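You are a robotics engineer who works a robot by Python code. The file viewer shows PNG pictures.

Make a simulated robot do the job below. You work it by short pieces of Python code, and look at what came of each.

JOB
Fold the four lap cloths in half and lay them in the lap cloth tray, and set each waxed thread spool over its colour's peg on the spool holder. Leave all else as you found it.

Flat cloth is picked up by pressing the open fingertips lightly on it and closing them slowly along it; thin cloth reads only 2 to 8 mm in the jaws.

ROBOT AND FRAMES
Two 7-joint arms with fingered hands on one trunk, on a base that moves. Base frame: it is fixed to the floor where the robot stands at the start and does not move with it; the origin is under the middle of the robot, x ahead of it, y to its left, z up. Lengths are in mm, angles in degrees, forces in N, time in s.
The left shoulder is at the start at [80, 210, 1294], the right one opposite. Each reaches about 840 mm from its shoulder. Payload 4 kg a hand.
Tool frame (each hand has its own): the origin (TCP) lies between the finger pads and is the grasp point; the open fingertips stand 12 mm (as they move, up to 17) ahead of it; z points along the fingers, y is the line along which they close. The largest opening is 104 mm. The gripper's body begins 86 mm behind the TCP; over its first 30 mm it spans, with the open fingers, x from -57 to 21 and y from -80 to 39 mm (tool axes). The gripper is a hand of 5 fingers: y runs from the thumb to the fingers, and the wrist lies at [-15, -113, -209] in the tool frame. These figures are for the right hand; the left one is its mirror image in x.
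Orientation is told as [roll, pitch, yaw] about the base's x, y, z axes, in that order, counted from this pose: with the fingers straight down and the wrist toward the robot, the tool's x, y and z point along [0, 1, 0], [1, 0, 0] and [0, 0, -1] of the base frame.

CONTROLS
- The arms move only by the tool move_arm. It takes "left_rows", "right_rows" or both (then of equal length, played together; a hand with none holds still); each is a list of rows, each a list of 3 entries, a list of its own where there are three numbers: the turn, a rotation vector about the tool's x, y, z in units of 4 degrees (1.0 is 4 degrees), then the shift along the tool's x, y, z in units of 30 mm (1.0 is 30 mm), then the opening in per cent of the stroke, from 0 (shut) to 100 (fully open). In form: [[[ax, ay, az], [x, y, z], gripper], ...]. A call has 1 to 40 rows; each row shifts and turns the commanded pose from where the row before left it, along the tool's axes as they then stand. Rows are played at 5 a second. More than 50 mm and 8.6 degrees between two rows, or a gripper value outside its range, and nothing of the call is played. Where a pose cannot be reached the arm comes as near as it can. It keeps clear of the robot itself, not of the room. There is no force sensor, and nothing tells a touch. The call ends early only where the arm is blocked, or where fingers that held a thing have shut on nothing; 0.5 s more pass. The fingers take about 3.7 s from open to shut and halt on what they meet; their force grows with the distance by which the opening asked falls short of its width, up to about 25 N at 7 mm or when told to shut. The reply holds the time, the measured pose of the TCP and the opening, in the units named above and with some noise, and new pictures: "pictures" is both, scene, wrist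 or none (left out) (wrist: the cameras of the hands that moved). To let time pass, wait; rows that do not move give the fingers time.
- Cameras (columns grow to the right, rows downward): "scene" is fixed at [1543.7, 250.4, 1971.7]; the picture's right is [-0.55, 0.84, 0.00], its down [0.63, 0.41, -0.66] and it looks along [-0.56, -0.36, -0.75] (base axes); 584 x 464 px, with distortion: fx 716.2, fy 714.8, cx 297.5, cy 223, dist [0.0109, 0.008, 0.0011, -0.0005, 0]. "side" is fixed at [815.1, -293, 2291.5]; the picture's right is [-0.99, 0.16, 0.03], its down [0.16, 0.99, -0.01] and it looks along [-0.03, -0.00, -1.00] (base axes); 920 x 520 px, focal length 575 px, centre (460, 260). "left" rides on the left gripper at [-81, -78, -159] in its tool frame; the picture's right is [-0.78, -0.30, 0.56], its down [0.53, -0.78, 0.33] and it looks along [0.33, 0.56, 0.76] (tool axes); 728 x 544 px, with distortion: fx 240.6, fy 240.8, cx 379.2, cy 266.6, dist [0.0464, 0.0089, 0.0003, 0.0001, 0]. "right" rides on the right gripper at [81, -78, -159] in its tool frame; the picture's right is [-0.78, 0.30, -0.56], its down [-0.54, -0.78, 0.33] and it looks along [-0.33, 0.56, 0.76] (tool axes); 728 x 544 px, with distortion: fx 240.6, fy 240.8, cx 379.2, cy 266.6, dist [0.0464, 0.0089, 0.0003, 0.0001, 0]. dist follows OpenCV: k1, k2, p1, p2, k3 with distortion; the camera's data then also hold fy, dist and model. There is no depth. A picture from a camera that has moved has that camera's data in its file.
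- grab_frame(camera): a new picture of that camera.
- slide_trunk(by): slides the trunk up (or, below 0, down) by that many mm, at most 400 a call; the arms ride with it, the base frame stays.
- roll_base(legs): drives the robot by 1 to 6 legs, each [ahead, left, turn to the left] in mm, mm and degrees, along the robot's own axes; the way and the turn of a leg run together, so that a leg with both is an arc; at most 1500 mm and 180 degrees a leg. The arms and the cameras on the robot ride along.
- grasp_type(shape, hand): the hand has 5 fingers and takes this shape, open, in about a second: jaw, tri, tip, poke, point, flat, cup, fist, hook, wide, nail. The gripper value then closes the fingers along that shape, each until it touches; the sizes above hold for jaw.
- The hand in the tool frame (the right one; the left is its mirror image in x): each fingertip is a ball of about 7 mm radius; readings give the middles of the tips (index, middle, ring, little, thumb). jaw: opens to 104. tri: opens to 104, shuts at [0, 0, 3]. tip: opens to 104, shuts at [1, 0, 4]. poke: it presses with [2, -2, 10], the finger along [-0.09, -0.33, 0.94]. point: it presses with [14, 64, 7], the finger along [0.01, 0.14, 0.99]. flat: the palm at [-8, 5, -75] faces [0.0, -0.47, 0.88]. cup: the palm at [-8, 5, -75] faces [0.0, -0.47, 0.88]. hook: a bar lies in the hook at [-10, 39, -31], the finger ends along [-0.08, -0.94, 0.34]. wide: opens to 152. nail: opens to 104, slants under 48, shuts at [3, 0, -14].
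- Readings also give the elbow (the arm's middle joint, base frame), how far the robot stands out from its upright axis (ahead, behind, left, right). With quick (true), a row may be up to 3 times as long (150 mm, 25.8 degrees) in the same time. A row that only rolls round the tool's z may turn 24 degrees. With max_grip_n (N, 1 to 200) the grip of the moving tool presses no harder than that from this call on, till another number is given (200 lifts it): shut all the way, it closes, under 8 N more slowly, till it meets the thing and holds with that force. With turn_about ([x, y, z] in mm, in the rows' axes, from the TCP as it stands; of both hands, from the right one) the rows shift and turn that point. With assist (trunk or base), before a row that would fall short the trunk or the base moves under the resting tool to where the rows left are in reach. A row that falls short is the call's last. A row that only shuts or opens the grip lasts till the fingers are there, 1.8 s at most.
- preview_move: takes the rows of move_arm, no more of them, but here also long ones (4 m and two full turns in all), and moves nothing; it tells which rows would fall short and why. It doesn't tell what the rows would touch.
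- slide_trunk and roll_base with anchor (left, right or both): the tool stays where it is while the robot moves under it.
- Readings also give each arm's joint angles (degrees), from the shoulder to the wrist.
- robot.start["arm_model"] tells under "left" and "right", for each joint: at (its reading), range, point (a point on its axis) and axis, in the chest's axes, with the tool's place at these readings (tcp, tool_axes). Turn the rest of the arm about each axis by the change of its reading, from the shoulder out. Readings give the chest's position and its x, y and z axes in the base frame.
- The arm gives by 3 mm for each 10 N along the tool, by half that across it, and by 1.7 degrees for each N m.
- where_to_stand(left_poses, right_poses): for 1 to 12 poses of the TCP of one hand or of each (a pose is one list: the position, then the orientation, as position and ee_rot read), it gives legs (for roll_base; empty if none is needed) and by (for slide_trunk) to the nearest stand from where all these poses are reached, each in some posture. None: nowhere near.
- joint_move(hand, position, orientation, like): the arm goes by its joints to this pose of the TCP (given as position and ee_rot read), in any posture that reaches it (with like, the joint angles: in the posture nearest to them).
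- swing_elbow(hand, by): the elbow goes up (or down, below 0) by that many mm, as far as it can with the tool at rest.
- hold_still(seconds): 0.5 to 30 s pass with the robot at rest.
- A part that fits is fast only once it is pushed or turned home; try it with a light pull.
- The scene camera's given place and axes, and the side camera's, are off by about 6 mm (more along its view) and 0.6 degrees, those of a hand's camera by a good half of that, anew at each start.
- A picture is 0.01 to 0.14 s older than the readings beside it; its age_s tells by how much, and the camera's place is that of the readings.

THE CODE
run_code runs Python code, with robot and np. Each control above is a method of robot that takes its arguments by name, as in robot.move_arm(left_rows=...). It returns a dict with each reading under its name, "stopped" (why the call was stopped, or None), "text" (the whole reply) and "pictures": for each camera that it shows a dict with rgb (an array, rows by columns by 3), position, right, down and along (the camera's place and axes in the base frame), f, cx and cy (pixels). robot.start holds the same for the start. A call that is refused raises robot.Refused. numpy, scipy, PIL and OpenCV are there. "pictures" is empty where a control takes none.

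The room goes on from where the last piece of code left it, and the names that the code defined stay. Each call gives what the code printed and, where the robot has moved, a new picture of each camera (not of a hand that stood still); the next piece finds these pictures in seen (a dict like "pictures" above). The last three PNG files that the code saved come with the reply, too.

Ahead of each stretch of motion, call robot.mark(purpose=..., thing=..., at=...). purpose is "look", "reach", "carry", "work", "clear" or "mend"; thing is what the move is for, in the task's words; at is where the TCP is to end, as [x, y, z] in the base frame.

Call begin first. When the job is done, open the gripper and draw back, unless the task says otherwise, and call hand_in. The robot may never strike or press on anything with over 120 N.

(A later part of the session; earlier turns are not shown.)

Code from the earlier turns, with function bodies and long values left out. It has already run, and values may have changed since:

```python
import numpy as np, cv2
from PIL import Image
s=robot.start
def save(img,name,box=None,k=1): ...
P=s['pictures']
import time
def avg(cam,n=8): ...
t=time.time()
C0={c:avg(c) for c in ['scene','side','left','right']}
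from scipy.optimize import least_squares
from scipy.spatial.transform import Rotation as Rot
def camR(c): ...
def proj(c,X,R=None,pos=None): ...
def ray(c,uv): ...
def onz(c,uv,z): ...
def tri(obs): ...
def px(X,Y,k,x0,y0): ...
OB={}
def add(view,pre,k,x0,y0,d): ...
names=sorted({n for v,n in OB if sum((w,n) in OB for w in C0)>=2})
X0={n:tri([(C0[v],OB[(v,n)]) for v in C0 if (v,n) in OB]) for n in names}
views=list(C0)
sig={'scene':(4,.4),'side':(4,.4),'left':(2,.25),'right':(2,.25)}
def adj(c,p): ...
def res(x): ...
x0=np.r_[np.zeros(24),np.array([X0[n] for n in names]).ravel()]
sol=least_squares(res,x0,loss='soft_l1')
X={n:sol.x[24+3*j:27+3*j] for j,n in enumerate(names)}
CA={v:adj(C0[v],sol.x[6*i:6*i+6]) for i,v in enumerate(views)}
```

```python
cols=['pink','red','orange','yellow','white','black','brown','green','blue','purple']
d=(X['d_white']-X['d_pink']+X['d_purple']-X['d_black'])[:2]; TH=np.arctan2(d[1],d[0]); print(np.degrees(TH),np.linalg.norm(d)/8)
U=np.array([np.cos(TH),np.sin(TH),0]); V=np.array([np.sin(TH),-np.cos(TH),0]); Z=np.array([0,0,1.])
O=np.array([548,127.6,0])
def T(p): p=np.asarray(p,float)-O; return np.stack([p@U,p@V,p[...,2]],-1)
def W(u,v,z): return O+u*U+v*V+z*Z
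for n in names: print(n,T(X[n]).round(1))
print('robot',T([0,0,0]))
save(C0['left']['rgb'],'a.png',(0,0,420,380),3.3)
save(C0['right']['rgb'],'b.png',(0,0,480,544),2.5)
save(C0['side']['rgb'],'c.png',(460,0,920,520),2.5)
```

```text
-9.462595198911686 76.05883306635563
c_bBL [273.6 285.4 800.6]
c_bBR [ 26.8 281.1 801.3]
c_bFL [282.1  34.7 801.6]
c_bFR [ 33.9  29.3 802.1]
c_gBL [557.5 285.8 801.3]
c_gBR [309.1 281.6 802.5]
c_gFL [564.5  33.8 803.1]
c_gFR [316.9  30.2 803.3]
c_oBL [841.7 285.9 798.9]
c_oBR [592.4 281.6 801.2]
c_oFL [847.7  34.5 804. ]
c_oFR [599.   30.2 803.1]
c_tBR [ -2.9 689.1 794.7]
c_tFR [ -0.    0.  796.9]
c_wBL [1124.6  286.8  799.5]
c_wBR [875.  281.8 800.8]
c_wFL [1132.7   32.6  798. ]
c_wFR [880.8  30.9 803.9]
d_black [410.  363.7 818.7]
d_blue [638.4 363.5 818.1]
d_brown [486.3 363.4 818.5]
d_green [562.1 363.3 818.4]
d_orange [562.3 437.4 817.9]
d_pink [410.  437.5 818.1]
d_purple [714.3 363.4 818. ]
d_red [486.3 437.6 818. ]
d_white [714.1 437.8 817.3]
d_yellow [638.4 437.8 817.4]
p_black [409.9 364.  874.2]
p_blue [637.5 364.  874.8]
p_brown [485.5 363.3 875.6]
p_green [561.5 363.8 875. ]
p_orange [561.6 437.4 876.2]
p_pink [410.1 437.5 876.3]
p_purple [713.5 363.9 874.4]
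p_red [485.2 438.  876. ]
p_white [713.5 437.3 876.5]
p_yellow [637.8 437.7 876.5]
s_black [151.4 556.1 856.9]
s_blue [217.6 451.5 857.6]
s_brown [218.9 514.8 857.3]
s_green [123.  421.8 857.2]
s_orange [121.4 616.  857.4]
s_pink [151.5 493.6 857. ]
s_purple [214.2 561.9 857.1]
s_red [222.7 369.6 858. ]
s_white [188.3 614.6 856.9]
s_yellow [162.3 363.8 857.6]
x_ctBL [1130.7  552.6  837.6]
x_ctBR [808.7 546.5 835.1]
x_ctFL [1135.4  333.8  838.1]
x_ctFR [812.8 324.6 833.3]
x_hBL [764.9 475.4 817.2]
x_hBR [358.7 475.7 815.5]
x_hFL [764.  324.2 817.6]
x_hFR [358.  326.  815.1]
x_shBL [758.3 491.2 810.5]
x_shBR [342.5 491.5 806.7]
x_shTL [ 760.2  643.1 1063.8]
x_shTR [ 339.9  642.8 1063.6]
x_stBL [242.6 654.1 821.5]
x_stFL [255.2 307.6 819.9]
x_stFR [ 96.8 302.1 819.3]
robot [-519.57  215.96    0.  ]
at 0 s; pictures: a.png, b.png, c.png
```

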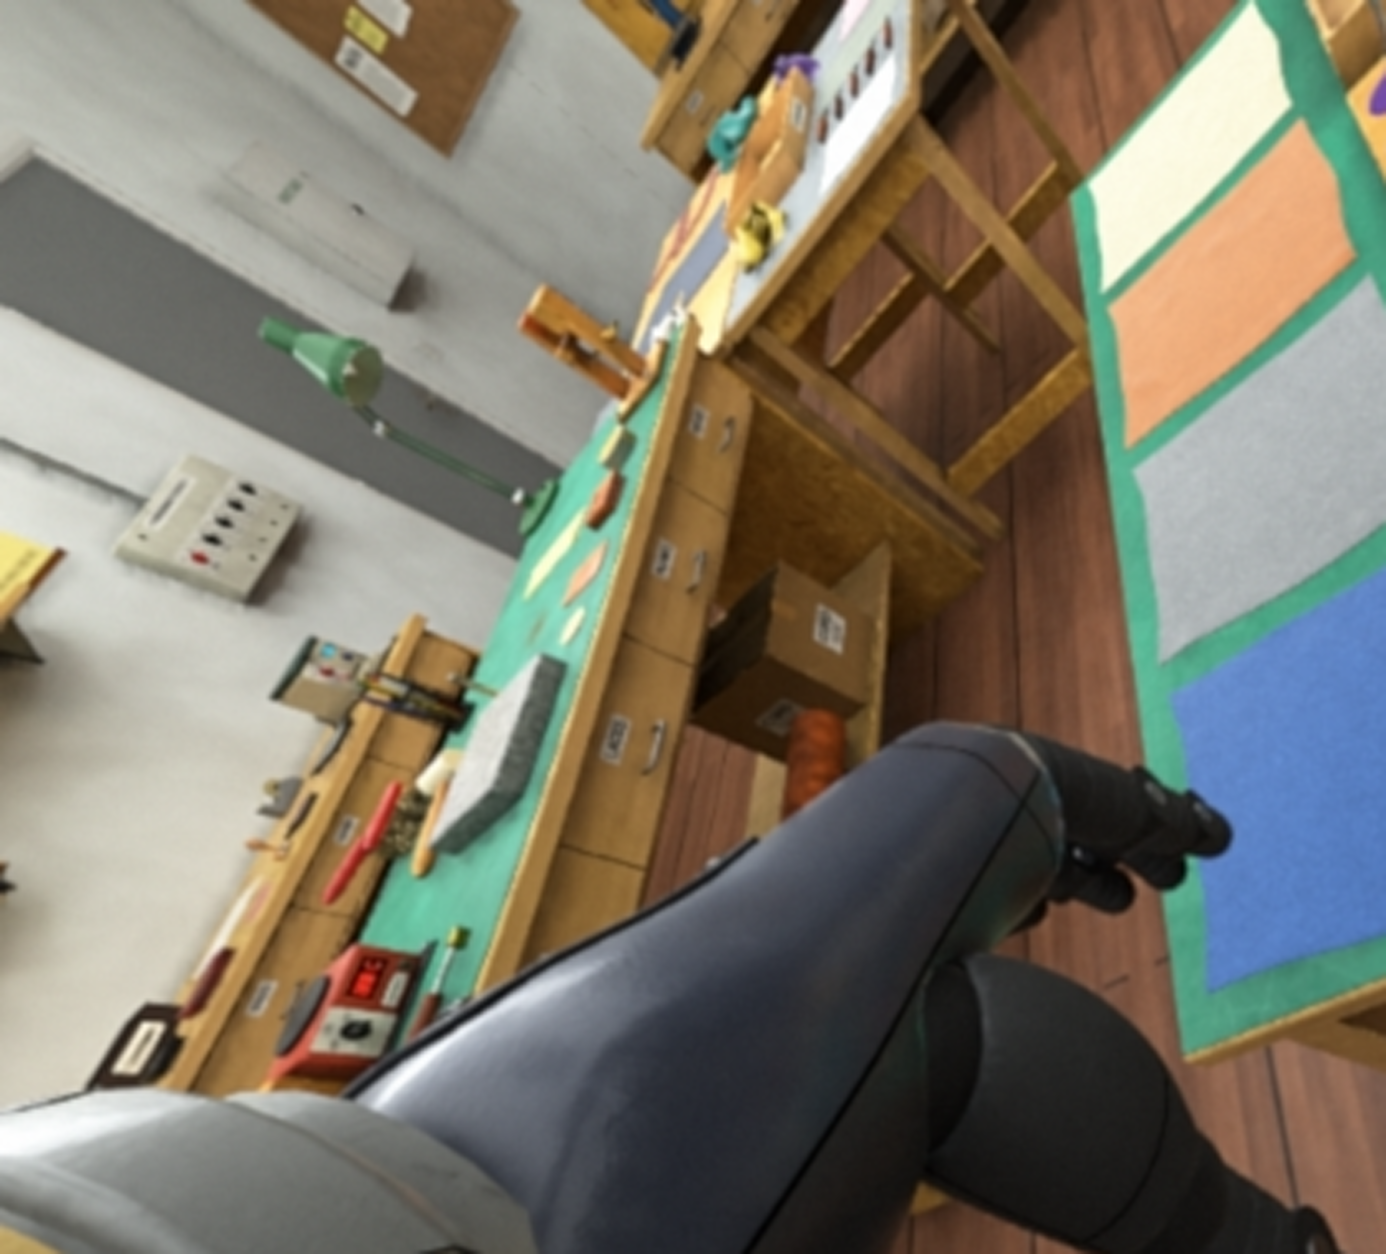

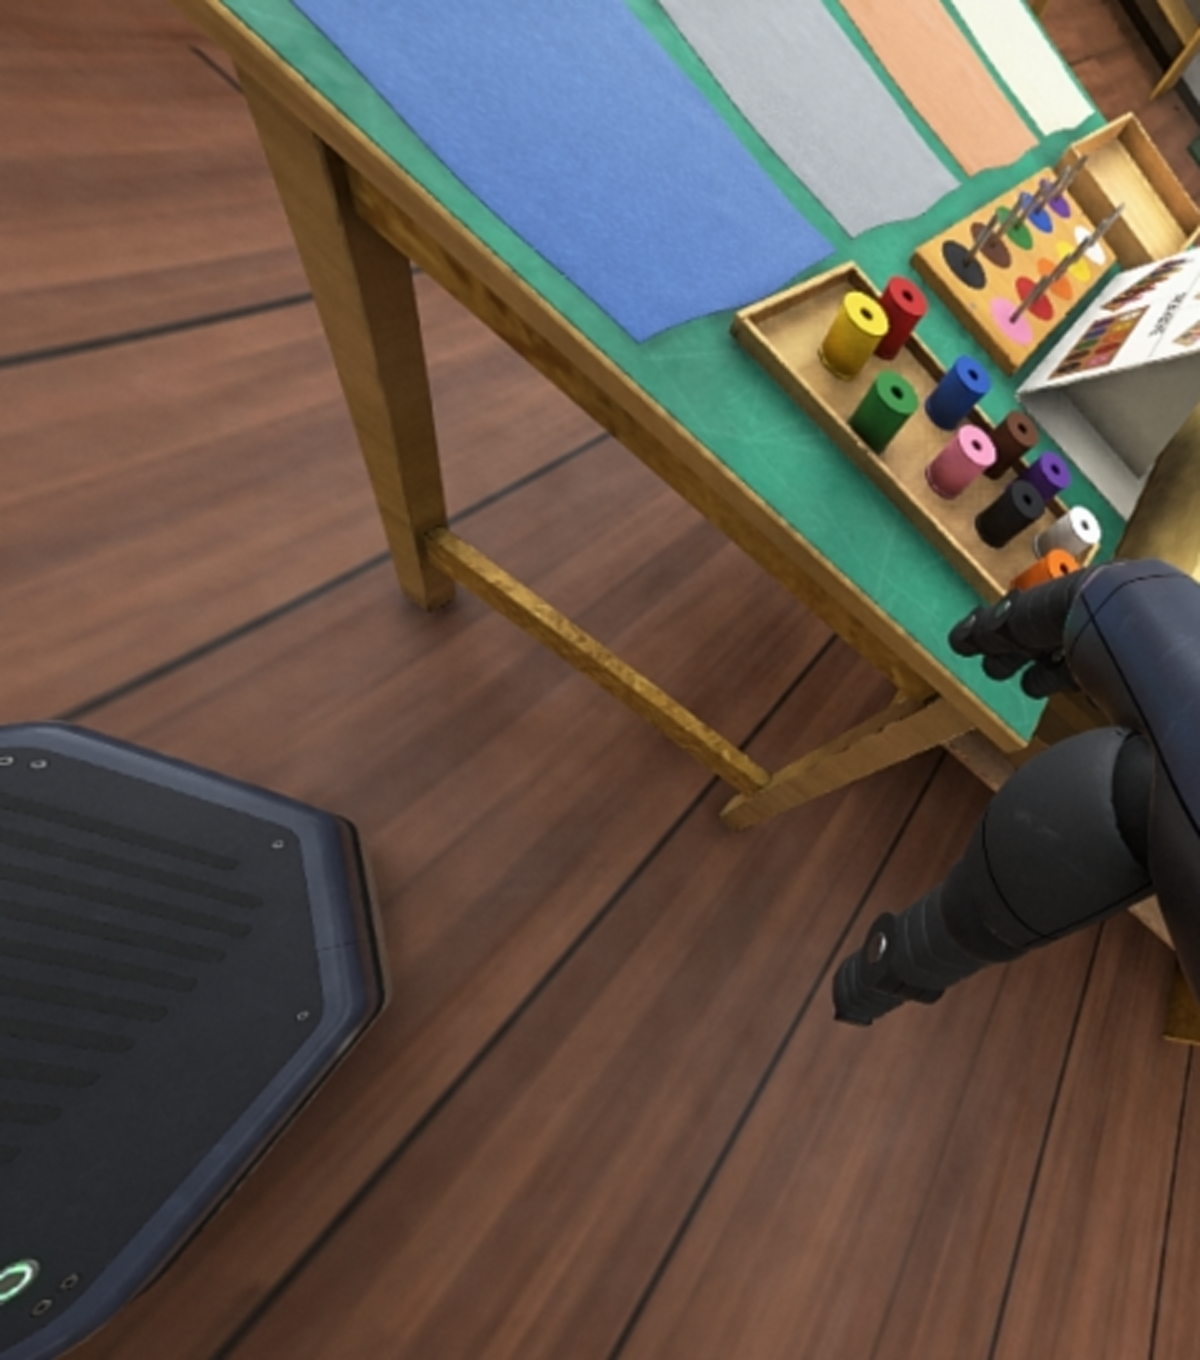

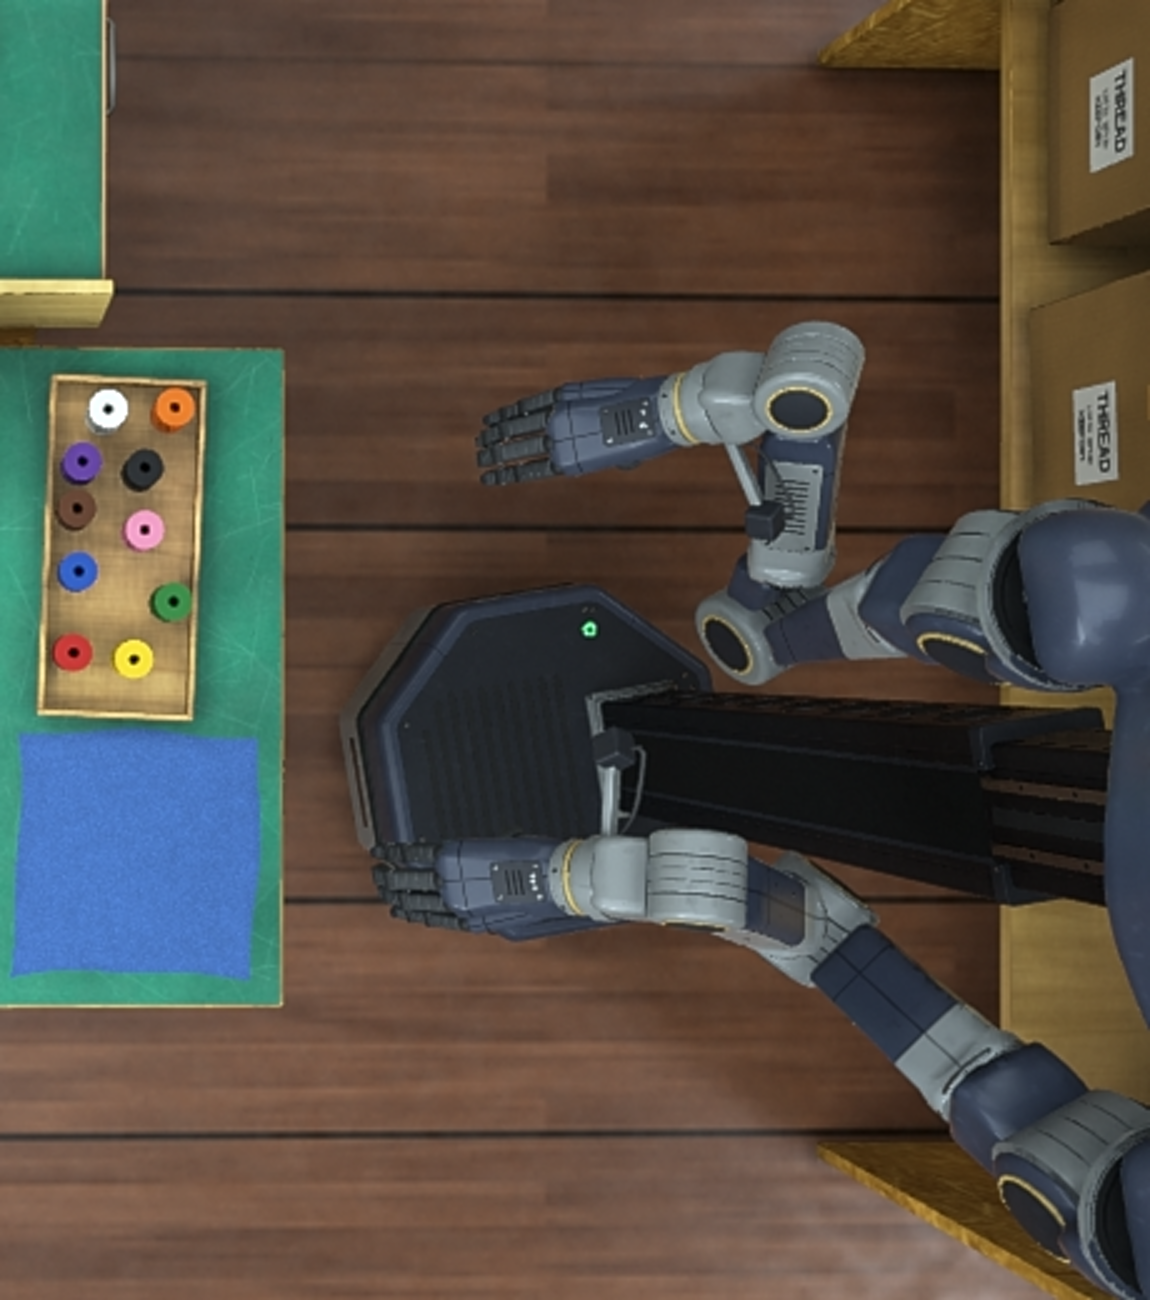

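```python
print('bench foot',T(onz(CA['left'],[px(985,570,3.3,0,0),px(1000,535,3.3,0,0),px(1003,355,3.3,0,0)],0)))
print('bench top edge z=850/900',T(onz(CA['left'],[px(690,320,3.3,0,0),px(480,990,3.3,0,0)],850)),T(onz(CA['left'],[px(690,320,3.3,0,0),px(480,990,3.3,0,0)],900)))
print('other table z=800',T(onz(CA['left'],[px(722,345,3.3,0,0),px(912,105,3.3,0,0)],800)),T(onz(CA['left'],[px(722,345,3.3,0,0),px(912,105,3.3,0,0)],900)))
print('legs',T(onz(CA['right'],[px(430,610,2.5,0,0),px(405,598,2.5,0,0),px(455,598,2.5,0,0),px(735,828,2.5,0,0)],0)))
print('leg scene',T(onz(CA['scene'],[px(1093,1095,2.5,0,0),px(1065,1078,2.5,0,0)],0)))
print('shelf',T(onz(CA['side'],[px(820,1150,2.5,460,0),px(820,65,2.5,460,0)],0)))
print('col base',tri([(CA['side'],px(588,697,2.5,460,0)),(CA['scene'],px(1226,520,2.5,0,0))]))
print('col mid',onz(CA['side'],[px(990,735,2.5,460,0),px(1000,900,2.5,460,0)],900))
print('base outline',onz(CA['side'],[px(340,715,2.5,460,0),px(362,850,2.5,460,0),px(430,605,2.5,460,0),px(580,583,2.5,460,0)],100))
print('backboard',T(tri([(CA['side'],px(113,281,2.5,460,0)),(CA['scene'],px(513,288,2.5,0,0))])),T(tri([(CA['side'],px(113,293,2.5,460,0)),(CA['scene'],px(524,296,2.5,0,0))])))
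AM=s['arm_model']
def fk(h,q):
    m=AM[h]; R=np.eye(3); t=np.zeros(3); pts=[]; ax=[]
    for i in range(7):
        p=np.array(m['point'][i]); a=np.array(m['axis'][i]); a=a/np.linalg.norm(a)
        pts.append(R@p+t); ax.append(R@a)
        Ri=Rot.from_rotvec(a*np.radians(q[i]-m['at'][i])).as_matrix()
        t=R@(p-Ri@p)+t; R=R@Ri
    return R@np.array(m['tcp'])+t, R@np.array(m['tool_axes']).T, np.array(pts), np.array(ax)
R0=np.array([[0,1,0],[1,0,0],[0,0,-1.]]).T
def eul2R(e): return Rot.from_euler('xyz',e,degrees=True).as_matrix()@R0
def R2eul(R): return Rot.from_matrix(R@R0.T).as_euler('xyz',degrees=True)
def ik(h,p,R,q0,n=1,seed=0):
    rg=np.array(AM[h]['range']); best=[]; rs=np.random.RandomState(seed)
    for k in range(n):
        qs=np.clip(q0,rg[:,0]+4,rg[:,1]-4) if k==0 else rs.uniform(rg[:,0]+4,rg[:,1]-4)
        def f(q):
            P_,R_,_,_=fk(h,q); return np.r_[P_-p,300*Rot.from_matrix(R_@R.T).as_rotvec(),0.01*(q-q0)]
        so=least_squares(f,qs,bounds=(rg[:,0]+3,rg[:,1]-3))
        best.append((np.linalg.norm(so.fun[:6]),so.x))
    return min(best,key=lambda a:(a[0]>0.5,np.linalg.norm(a[1]-q0) if a[0]<=.5 else a[0]))
print(fk('right',np.zeros(7))[:3])
print(fk('left',np.zeros(7))[:3])
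```

```text
bench foot [[ 2148.4  -1136.93     0.  ]
 [ 2255.15 -1060.81     0.  ]
 [ 3242.64 -1006.87     0.  ]]
bench top edge z=850/900 [[ 2250.39 -1151.3    850.  ]
 [  477.51 -1183.58   850.  ]] [[1900.47 -941.13  900.  ]
 [ 385.45 -968.72  900.  ]]
other table z=800 [[ 2143.   -1085.59   800.  ]
 [ 2083.61  -349.78   800.  ]] [[1559.29 -735.32  900.  ]
 [1514.99 -186.37  900.  ]]
legs [[ 20.3   68.37   0.  ]
 [ 14.02  35.77   0.  ]
 [ 56.65  72.78   0.  ]
 [ 20.24 655.4    0.  ]]
leg scene [[61.14 30.63 -0.  ]
 [66.08 66.49  0.  ]]
shelf [[-1053.76  -430.23     0.  ]
 [-1053.51  1326.68     0.  ]]
col base [-48.44 -86.54 275.8 ]
col mid [[-169.87  -47.1   900.  ]
 [-153.    114.94  900.  ]]
base outline [[ 260.61 -104.8   100.  ]
 [ 260.89  105.13  100.  ]
 [  95.62 -248.87  100.  ]
 [-140.01 -244.68  100.  ]]
backboard [187.87 734.39 889.26] [186.73 722.86 885.6 ]
(array([  44.05, -194.56, -835.01]), array([[ 0. ,  0.8, -0.6],
       [ 1. , -0. , -0. ],
       [-0. , -0.6, -0.8]]), array([[  78.1 , -208.5 ,   70.4 ],
       [  78.22, -208.59,    0.4 ],
       [  78.3 , -208.67,  -89.51],
       [  58.58, -208.91, -299.61],
       [  78.76, -209.03, -395.64],
       [  78.98, -209.26, -599.58],
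       [  79.15, -209.34, -669.54]]))
(array([  44.12,  195.48, -835.28]), array([[ 0. ,  0.8, -0.6],
       [ 1. , -0. , -0. ],
       [-0. , -0.6, -0.8]]), array([[  78.1 ,  211.5 ,   70.  ],
       [  78.22,  211.42,    0.  ],
       [  78.33,  211.25,  -89.98],
       [  58.66,  211.12, -299.99],
       [  78.76,  211.02, -395.92],
       [  79.03,  210.75, -599.93],
       [  79.11,  210.67, -669.89]]))
at 0 s; pictures: none, as the robot has not moved
```

```python
HD=np.degrees(TH)-90   # heading when facing the table's front
def Rz(a): return Rot.from_euler('z',a,degrees=True).as_matrix()
def Rx(a): return Rot.from_euler('x',a,degrees=True).as_matrix()
def Ry(a): return Rot.from_euler('y',a,degrees=True).as_matrix()
def ori(h,yaw=0,pitch=0,lean=0):
    # pitch>0: fingers point ahead; lean>0: the wrist leans outward; yaw>0: to the left
    sg=1 if h=='right' else -1
    return Rz(HD+yaw)@Ry(-pitch)@Rx(sg*lean)@R0
def pose6(p,R): return [float(a) for a in p]+[float(a) for a in R2eul(R)]
print(ori('right',0,0,7)@np.array([81,-78,-159.])@U, ori('right',0,30,0)[:,2]@V)
L=[pose6(W(154+92,157,812),ori('left',0,0,7))]; Rr=[pose6(W(154-92,157,812),ori('right',0,0,7))]
r=robot.where_to_stand(left_poses=L,right_poses=Rr); print(r)
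def tochest(p,R,bu,bv,zc,dh=0):
    B=Rz(HD+dh); return B.T@(p-W(bu,bv,zc)),B.T@R
qn={'left':np.array([-20,20,10,100,-20,-60,10.]),'right':np.array([20,20,-10,100,20,-60,-10.])}
for nm,bu,bv,uc,v,z,pi in [('blue',200,-290,154,157,812,0),('cream',850,-250,1003,157,812,0),('orange',850,-250,720,157,812,0),('tray1',850,-250,972,510,930,35),('tray2',850,-250,972,405,835,35)]:
    for h,sg in(('left',1),('right',-1)):
        p,R=tochest(W(uc+sg*92,v,z),ori(h,0,pi,7),bu,bv,1293)
        e,q=ik(h,p,R,qn[h],3); print(nm,h,round(e,1),q.round(0),fk(h,q)[2][3].round(0))
r=robot.preview_move(left_rows=[[[0,0,5],[1,0,0],100]]); print(r)
```

```text
61.01901268152863 0.5
{'stopped': None, 'text': 'legs: [[225.0, 75.0, 0.0], [0.0, 0.0, -30.0]]\nby: -300.0', 'legs': [[225.0, 75.0, 0.0], [0.0, 0.0, -30.0]], 'by': -300.0, 'pictures': {}}
blue left 0.0 [-28.   1.   2.  90. -12. -55.  32.] [  64.  218. -300.]
blue right 0.0 [ 13.  -5. -18.  95.   2. -53.   7.] [  35. -205. -297.]
cream left 0.0 [-10. -11.  24.  99.  21. -55. -17.] [   1.  217. -291.]
cream right 0.0 [-16.   8. -35.  84. -22. -64.  60.] [ 106. -213. -299.]
orange left 0.0 [-39.   4.  -5.  87. -23. -61.  53.] [  80.  212. -301.]
orange right 0.0 [ 21. -11.  -6. 100.  17. -55. -19.] [   4. -182. -290.]
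tray1 left 0.0 [ 13.  39. -17.  45.  40. -13. -25.] [ 249.  255. -244.]
tray1 right 0.0 [-15.  51. -31.  28. -54. -23.  91.] [ 295. -161. -202.]
tray2 left 0.0 [-11.  19.  28.  56.  74. -18. -83.] [ 159.  186. -289.]
tray2 right 0.0 [-51.  35.  54.  42.  30.  10. -50.] [ 168.  -74. -253.]
{'stopped': None, 'text': 'every row is in reach\nleft fingertips at the last pose, as now bent (base frame): [[476.0, -49.0, 1035.0], [483.0, -33.0, 1034.0], [489.0, -18.0, 1038.0], [492.0, -3.0, 1057.0], [368.0, -4.0, 1036.0]]', 'every row is in reach': '', 'left fingertips at the last pose, as now bent (base frame)': [[476.0, -49.0, 1035.0], [483.0, -33.0, 1034.0], [489.0, -18.0, 1038.0], [492.0, -3.0, 1057.0], [368.0, -4.0, 1036.0]], 'pictures': {}}
at 0 s; pictures: scene, side
```

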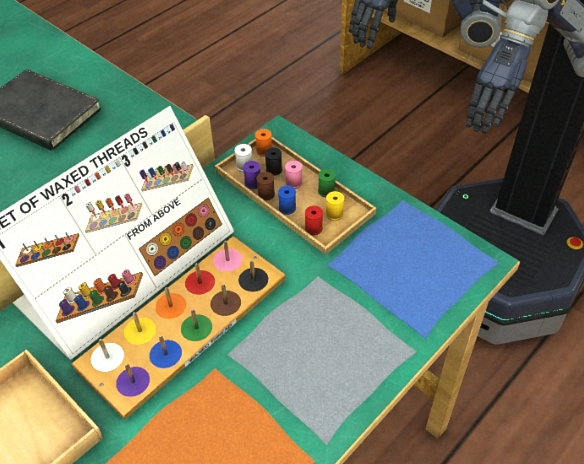

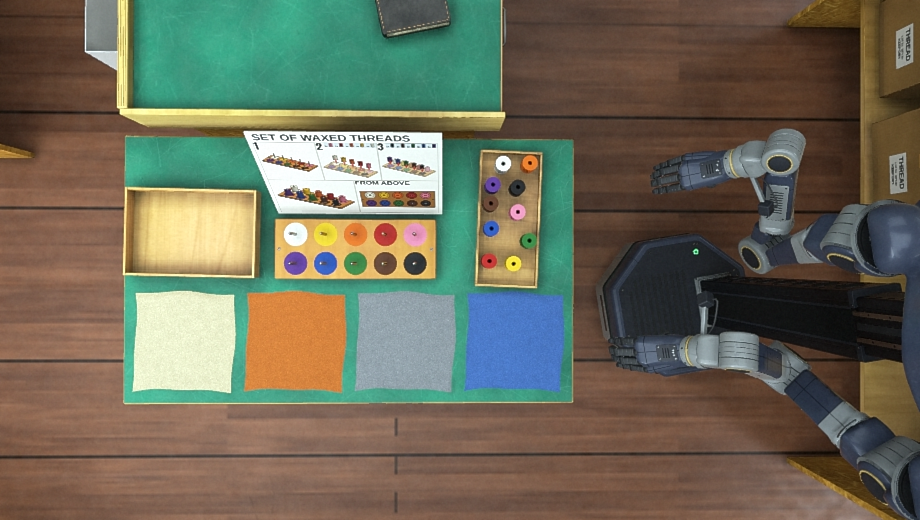

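```python
def twist(cur,goal):
    # cur, goal: (x,y,heading deg) -> constant-twist leg
    d=Rz(-cur[2])[:2,:2]@(np.array(goal[:2])-np.array(cur[:2])); th=np.radians((goal[2]-cur[2]+180)%360-180)
    if abs(th)<1e-4: return [float(d[0]),float(d[1]),0.]
    A=np.array([[np.sin(th),-(1-np.cos(th))],[1-np.cos(th),np.sin(th)]])/th
    v=np.linalg.solve(A,d); return [float(v[0]),float(v[1]),float(np.degrees(th))]
ST=dict(s)
def base(): return ST['robot x, y, heading']
def show(r,hands=('left','right')):
    print('t',r.get('clock'),'stopped',r['stopped'],'base',r['robot x, y, heading'],T([*r['robot x, y, heading'][:2],0])[:2].round(0),'chest z',r['chest position'][2])
    for h in hands:
        R=eul2R(r[h+'_ee_rot']); e=Rot.from_matrix(Rz(-HD)@R@R0.T).as_euler('xyz',degrees=True)
        print(h,T(r[h+'_position']).round(1),'rpy',e.round(1),'open',r[h+'_opening'],'q',np.round(r[h+'_joint angles']),'elbow',T(r[h+'_elbow']).round(0))
mid=(*W(-320,-230,0)[:2],-45)
leg=twist((0,0,0),mid); print(leg,mid)
robot.mark(purpose='reach',thing='blue lap cloth',at=[float(a) for a in W(246,157,812)])
ST=robot.roll_base(legs=[leg]); show(ST); print(ST['text'])
```

```text
[96.27463201426329, 492.0300130448509, -45.0] (np.float64(270.1670430564516), np.float64(407.0796021823496), -45)
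t 3.1 stopped None base [268.5, 401.3, -44.5] [-321. -224.] chest z 1293.4
left [  -8.3   64.7 1037.7] rpy [ 0.2  0.1 54.9] open 103.7 q [-71.  34.  31. 103. -40. -98.  22.] elbow [-189. -205. 1036.]
right [-327.7  235.7 1005.5] rpy [ 0.2  0.1 54.8] open 103.7 q [  43.    3.   28.  132.   37. -115.  -49.] elbow [-370.  -13.  993.]
clock: 3.1
left_position: [529.2, 65.1, 1037.7]
left_ee_rot: [0.2, 0.1, -44.6]
left_opening: 103.7
left_shape: jaw
left_fingertips: [[-5.7, 57.9, 3.7], [10.8, 59.4, 3.8], [27.4, 60.1, -0.2], [43.0, 57.2, -19.5], [0.0, -59.3, 2.1]]
left_joint angles: [-71.0, 34.2, 30.6, 103.2, -40.0, -97.8, 22.1]
left_elbow: [395.0, 361.0, 1036.0]
right_position: [186.0, -51.0, 1005.5]
right_ee_rot: [0.2, 0.1, -44.7]
right_opening: 103.7
right_shape: jaw
right_fingertips: [[6.6, 57.6, 3.3], [-11.3, 59.2, 4.0], [-28.5, 59.2, 0.0], [-42.9, 56.5, -19.3], [0.3, -58.4, 1.5]]
right_joint angles: [42.7, 2.8, 27.5, 131.6, 37.1, -114.8, -48.6]
right_elbow: [185.0, 201.0, 993.0]
trunk travel left (down, up): [-669.0, 171.0]
robot x, y, heading: [268.5, 401.3, -44.5]
stands out: [500.0, 270.0, 290.0, 440.0]
chest position: [265.9, 399.8, 1293.4]
chest axes: [[0.7107, -0.7035, -0.0011], [0.7035, 0.7107, 0.0025], [-0.001, -0.0025, 1.0]]
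at 3 s; pictures: scene, right, left, side
```

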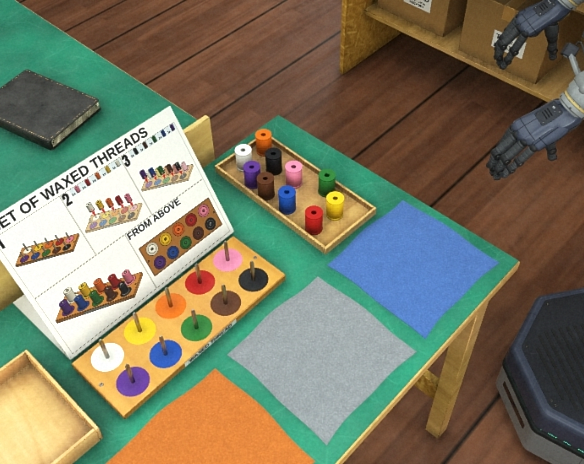

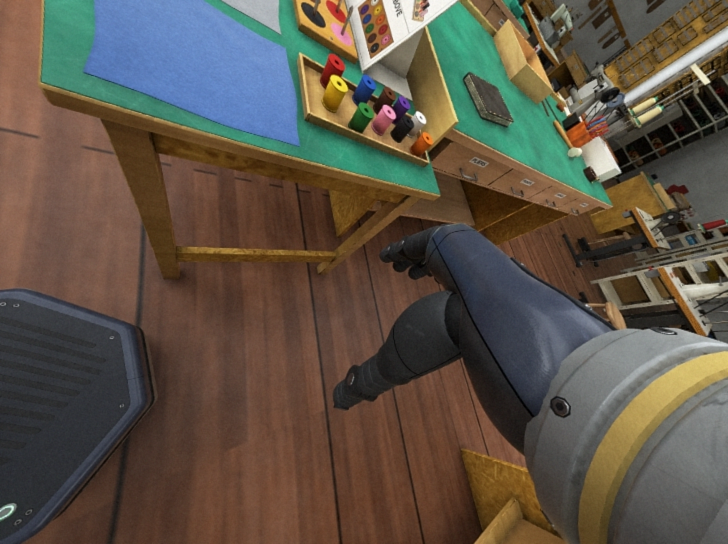

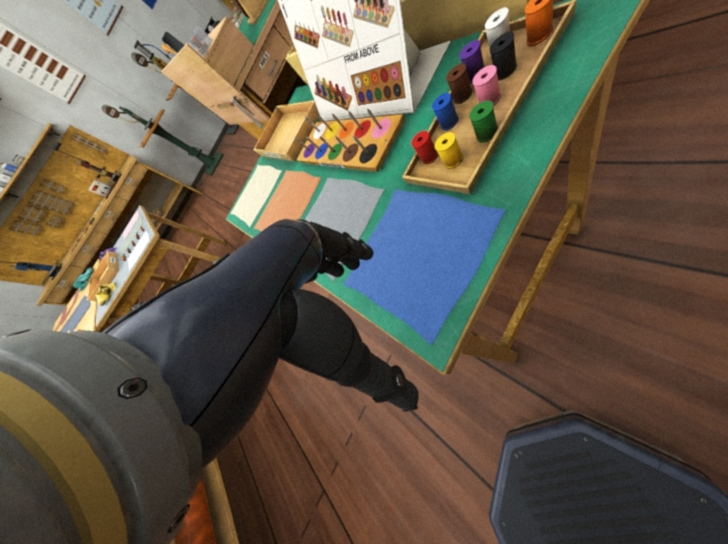

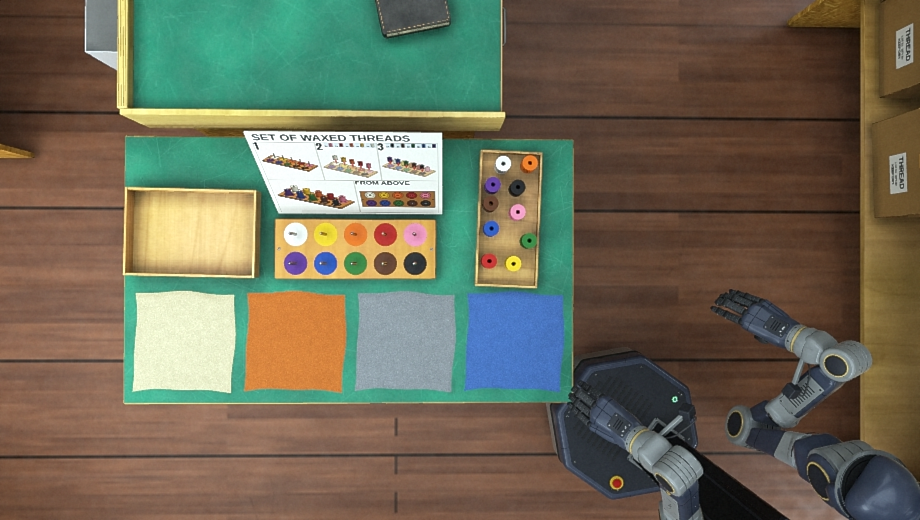

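```python
VW={}  # stored hand views
def keep(tag,hands=('left','right'),n=4):
    for h in hands:
        c=avg(h,n); c['hand']=h; VW[tag+h[0]]=c
for h in('left','right'): c=dict(C0[h]); c['hand']=h; VW['0'+h[0]]=c
keep('1')
goal=(*W(190,-295,0)[:2],HD)
leg=twist(base(),goal); print(leg)
# clearance of the arc from the table's leg
for f in np.linspace(0,1,8):
    th=np.radians(leg[2])*f+1e-9; A=np.array([[np.sin(th),-(1-np.cos(th))],[1-np.cos(th),np.sin(th)]])/np.radians(leg[2])
    p=np.array(base()[:2])+Rz(base()[2])[:2,:2]@A@np.array(leg[:2]); t=T([*p,0]); print(t[:2].round(0),np.hypot(t[0]-np.clip(t[0],15,65),t[1]-30).round(0))
ST=robot.roll_base(legs=[leg]); show(ST)
keep('2')
```

```text
[179.5019132981899, 504.9601131910473, -54.962595198911686]
[-321. -224.] 421.0
[-255. -264.] 399.0
[-185. -295.] 381.0
[-112. -315.] 368.0
[ -36. -326.] 360.0
[  41. -326.] 356.0
[ 116. -316.] 349.0
[ 190. -295.] 348.0
t 6.4 stopped None base [803.8, 385.8, -100.3] [ 210. -297.] chest z 1293.4
left [ 146.8  127.2 1037.8] rpy [ 0.2  0.1 -0.7] open 103.7 q [-71.  34.  31. 103. -40. -98.  22.] elbow [ 267. -175. 1036.]
right [-175.   -39.3 1005.5] rpy [ 0.2  0.1 -0.7] open 103.7 q [  43.    3.   28.  132.   37. -115.  -49.] elbow [   6. -214.  993.]
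at 6 s; pictures: scene, right, left, side
```

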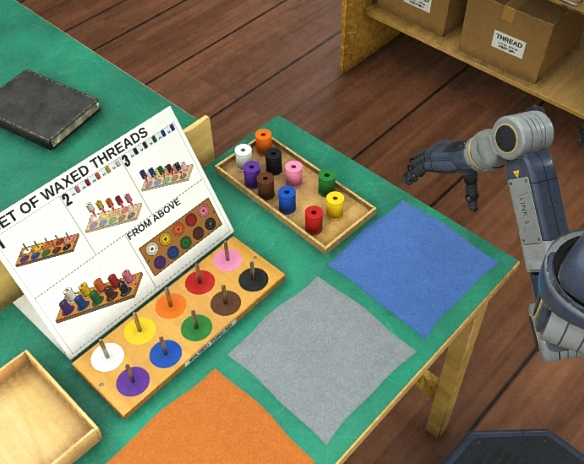

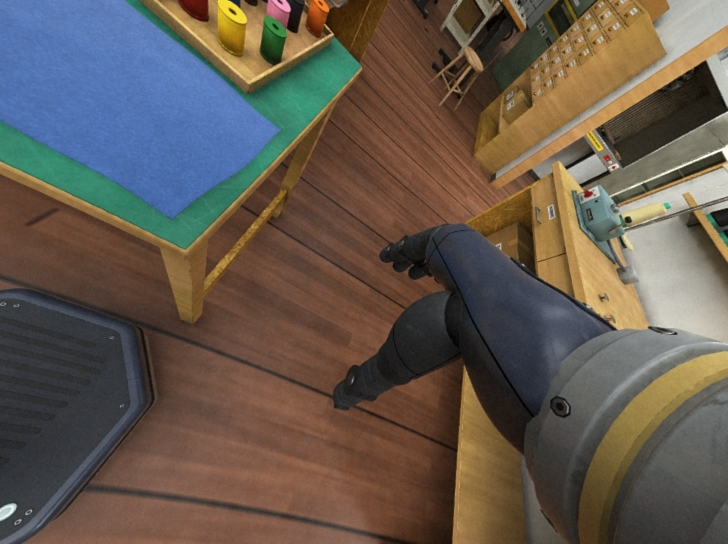

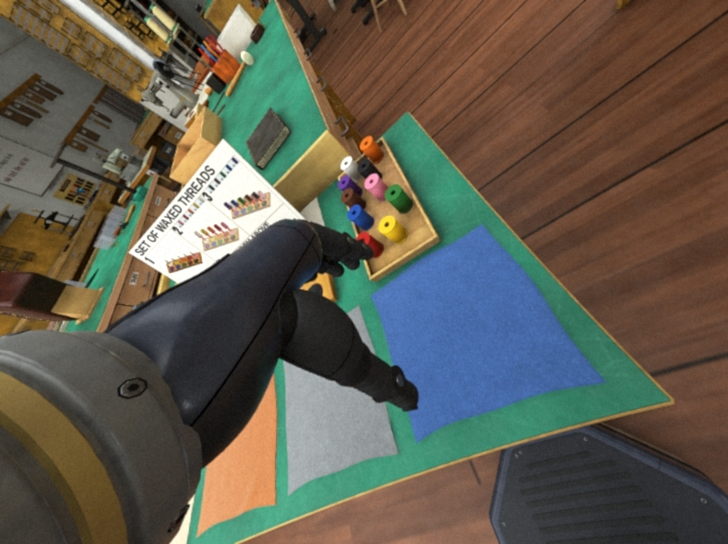

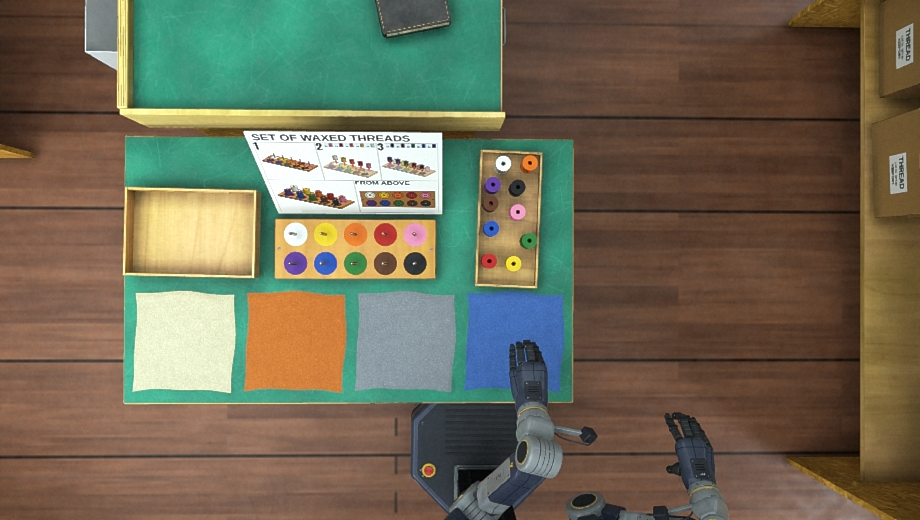

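```python
MT={'left':sol.x[12:18].copy(),'right':sol.x[18:24].copy()}
def toolcorr(c,p):
    # p: shift and turn in the camera's own axes
    R=camR(c); q=dict(c); q['position']=c['position']+p[:3]@R
    q['right'],q['down'],q['along']=Rot.from_rotvec(np.radians(p[3:6])).as_matrix().T@R
    return q
def overlay(c,pts,name,box,k):
    img=cv2.resize(c['rgb'][box[1]:box[3],box[0]:box[2]],None,fx=k,fy=k,interpolation=cv2.INTER_CUBIC).copy()
    for p in pts:
        if (p-c['position'])@c['along']<20: continue
        uv=proj(c,p)[0]; a=((uv-np.array(box[:2])+.5)*k-.5)
        if np.abs(a).max()<1e4: cv2.drawMarker(img,(int(round(a[0])),int(round(a[1]))),(0,255,255),cv2.MARKER_CROSS,7,1)
    if name: Image.fromarray(img).save(name)
    return img
overlay(VW['1l'],X.values(),'a.png',(220,0,620,380),3.5)
overlay(VW['2l'],X.values(),'b.png',(260,100,690,510),3.2)
a=overlay(VW['1r'],X.values(),None,(30,0,460,210),3.2);b=overlay(VW['2r'],X.values(),None,(30,0,460,260),3.2)
Image.fromarray(np.vstack([a,b])).save('c.png')
```

```text
at 6 s; pictures: a.png, b.png, c.png
```

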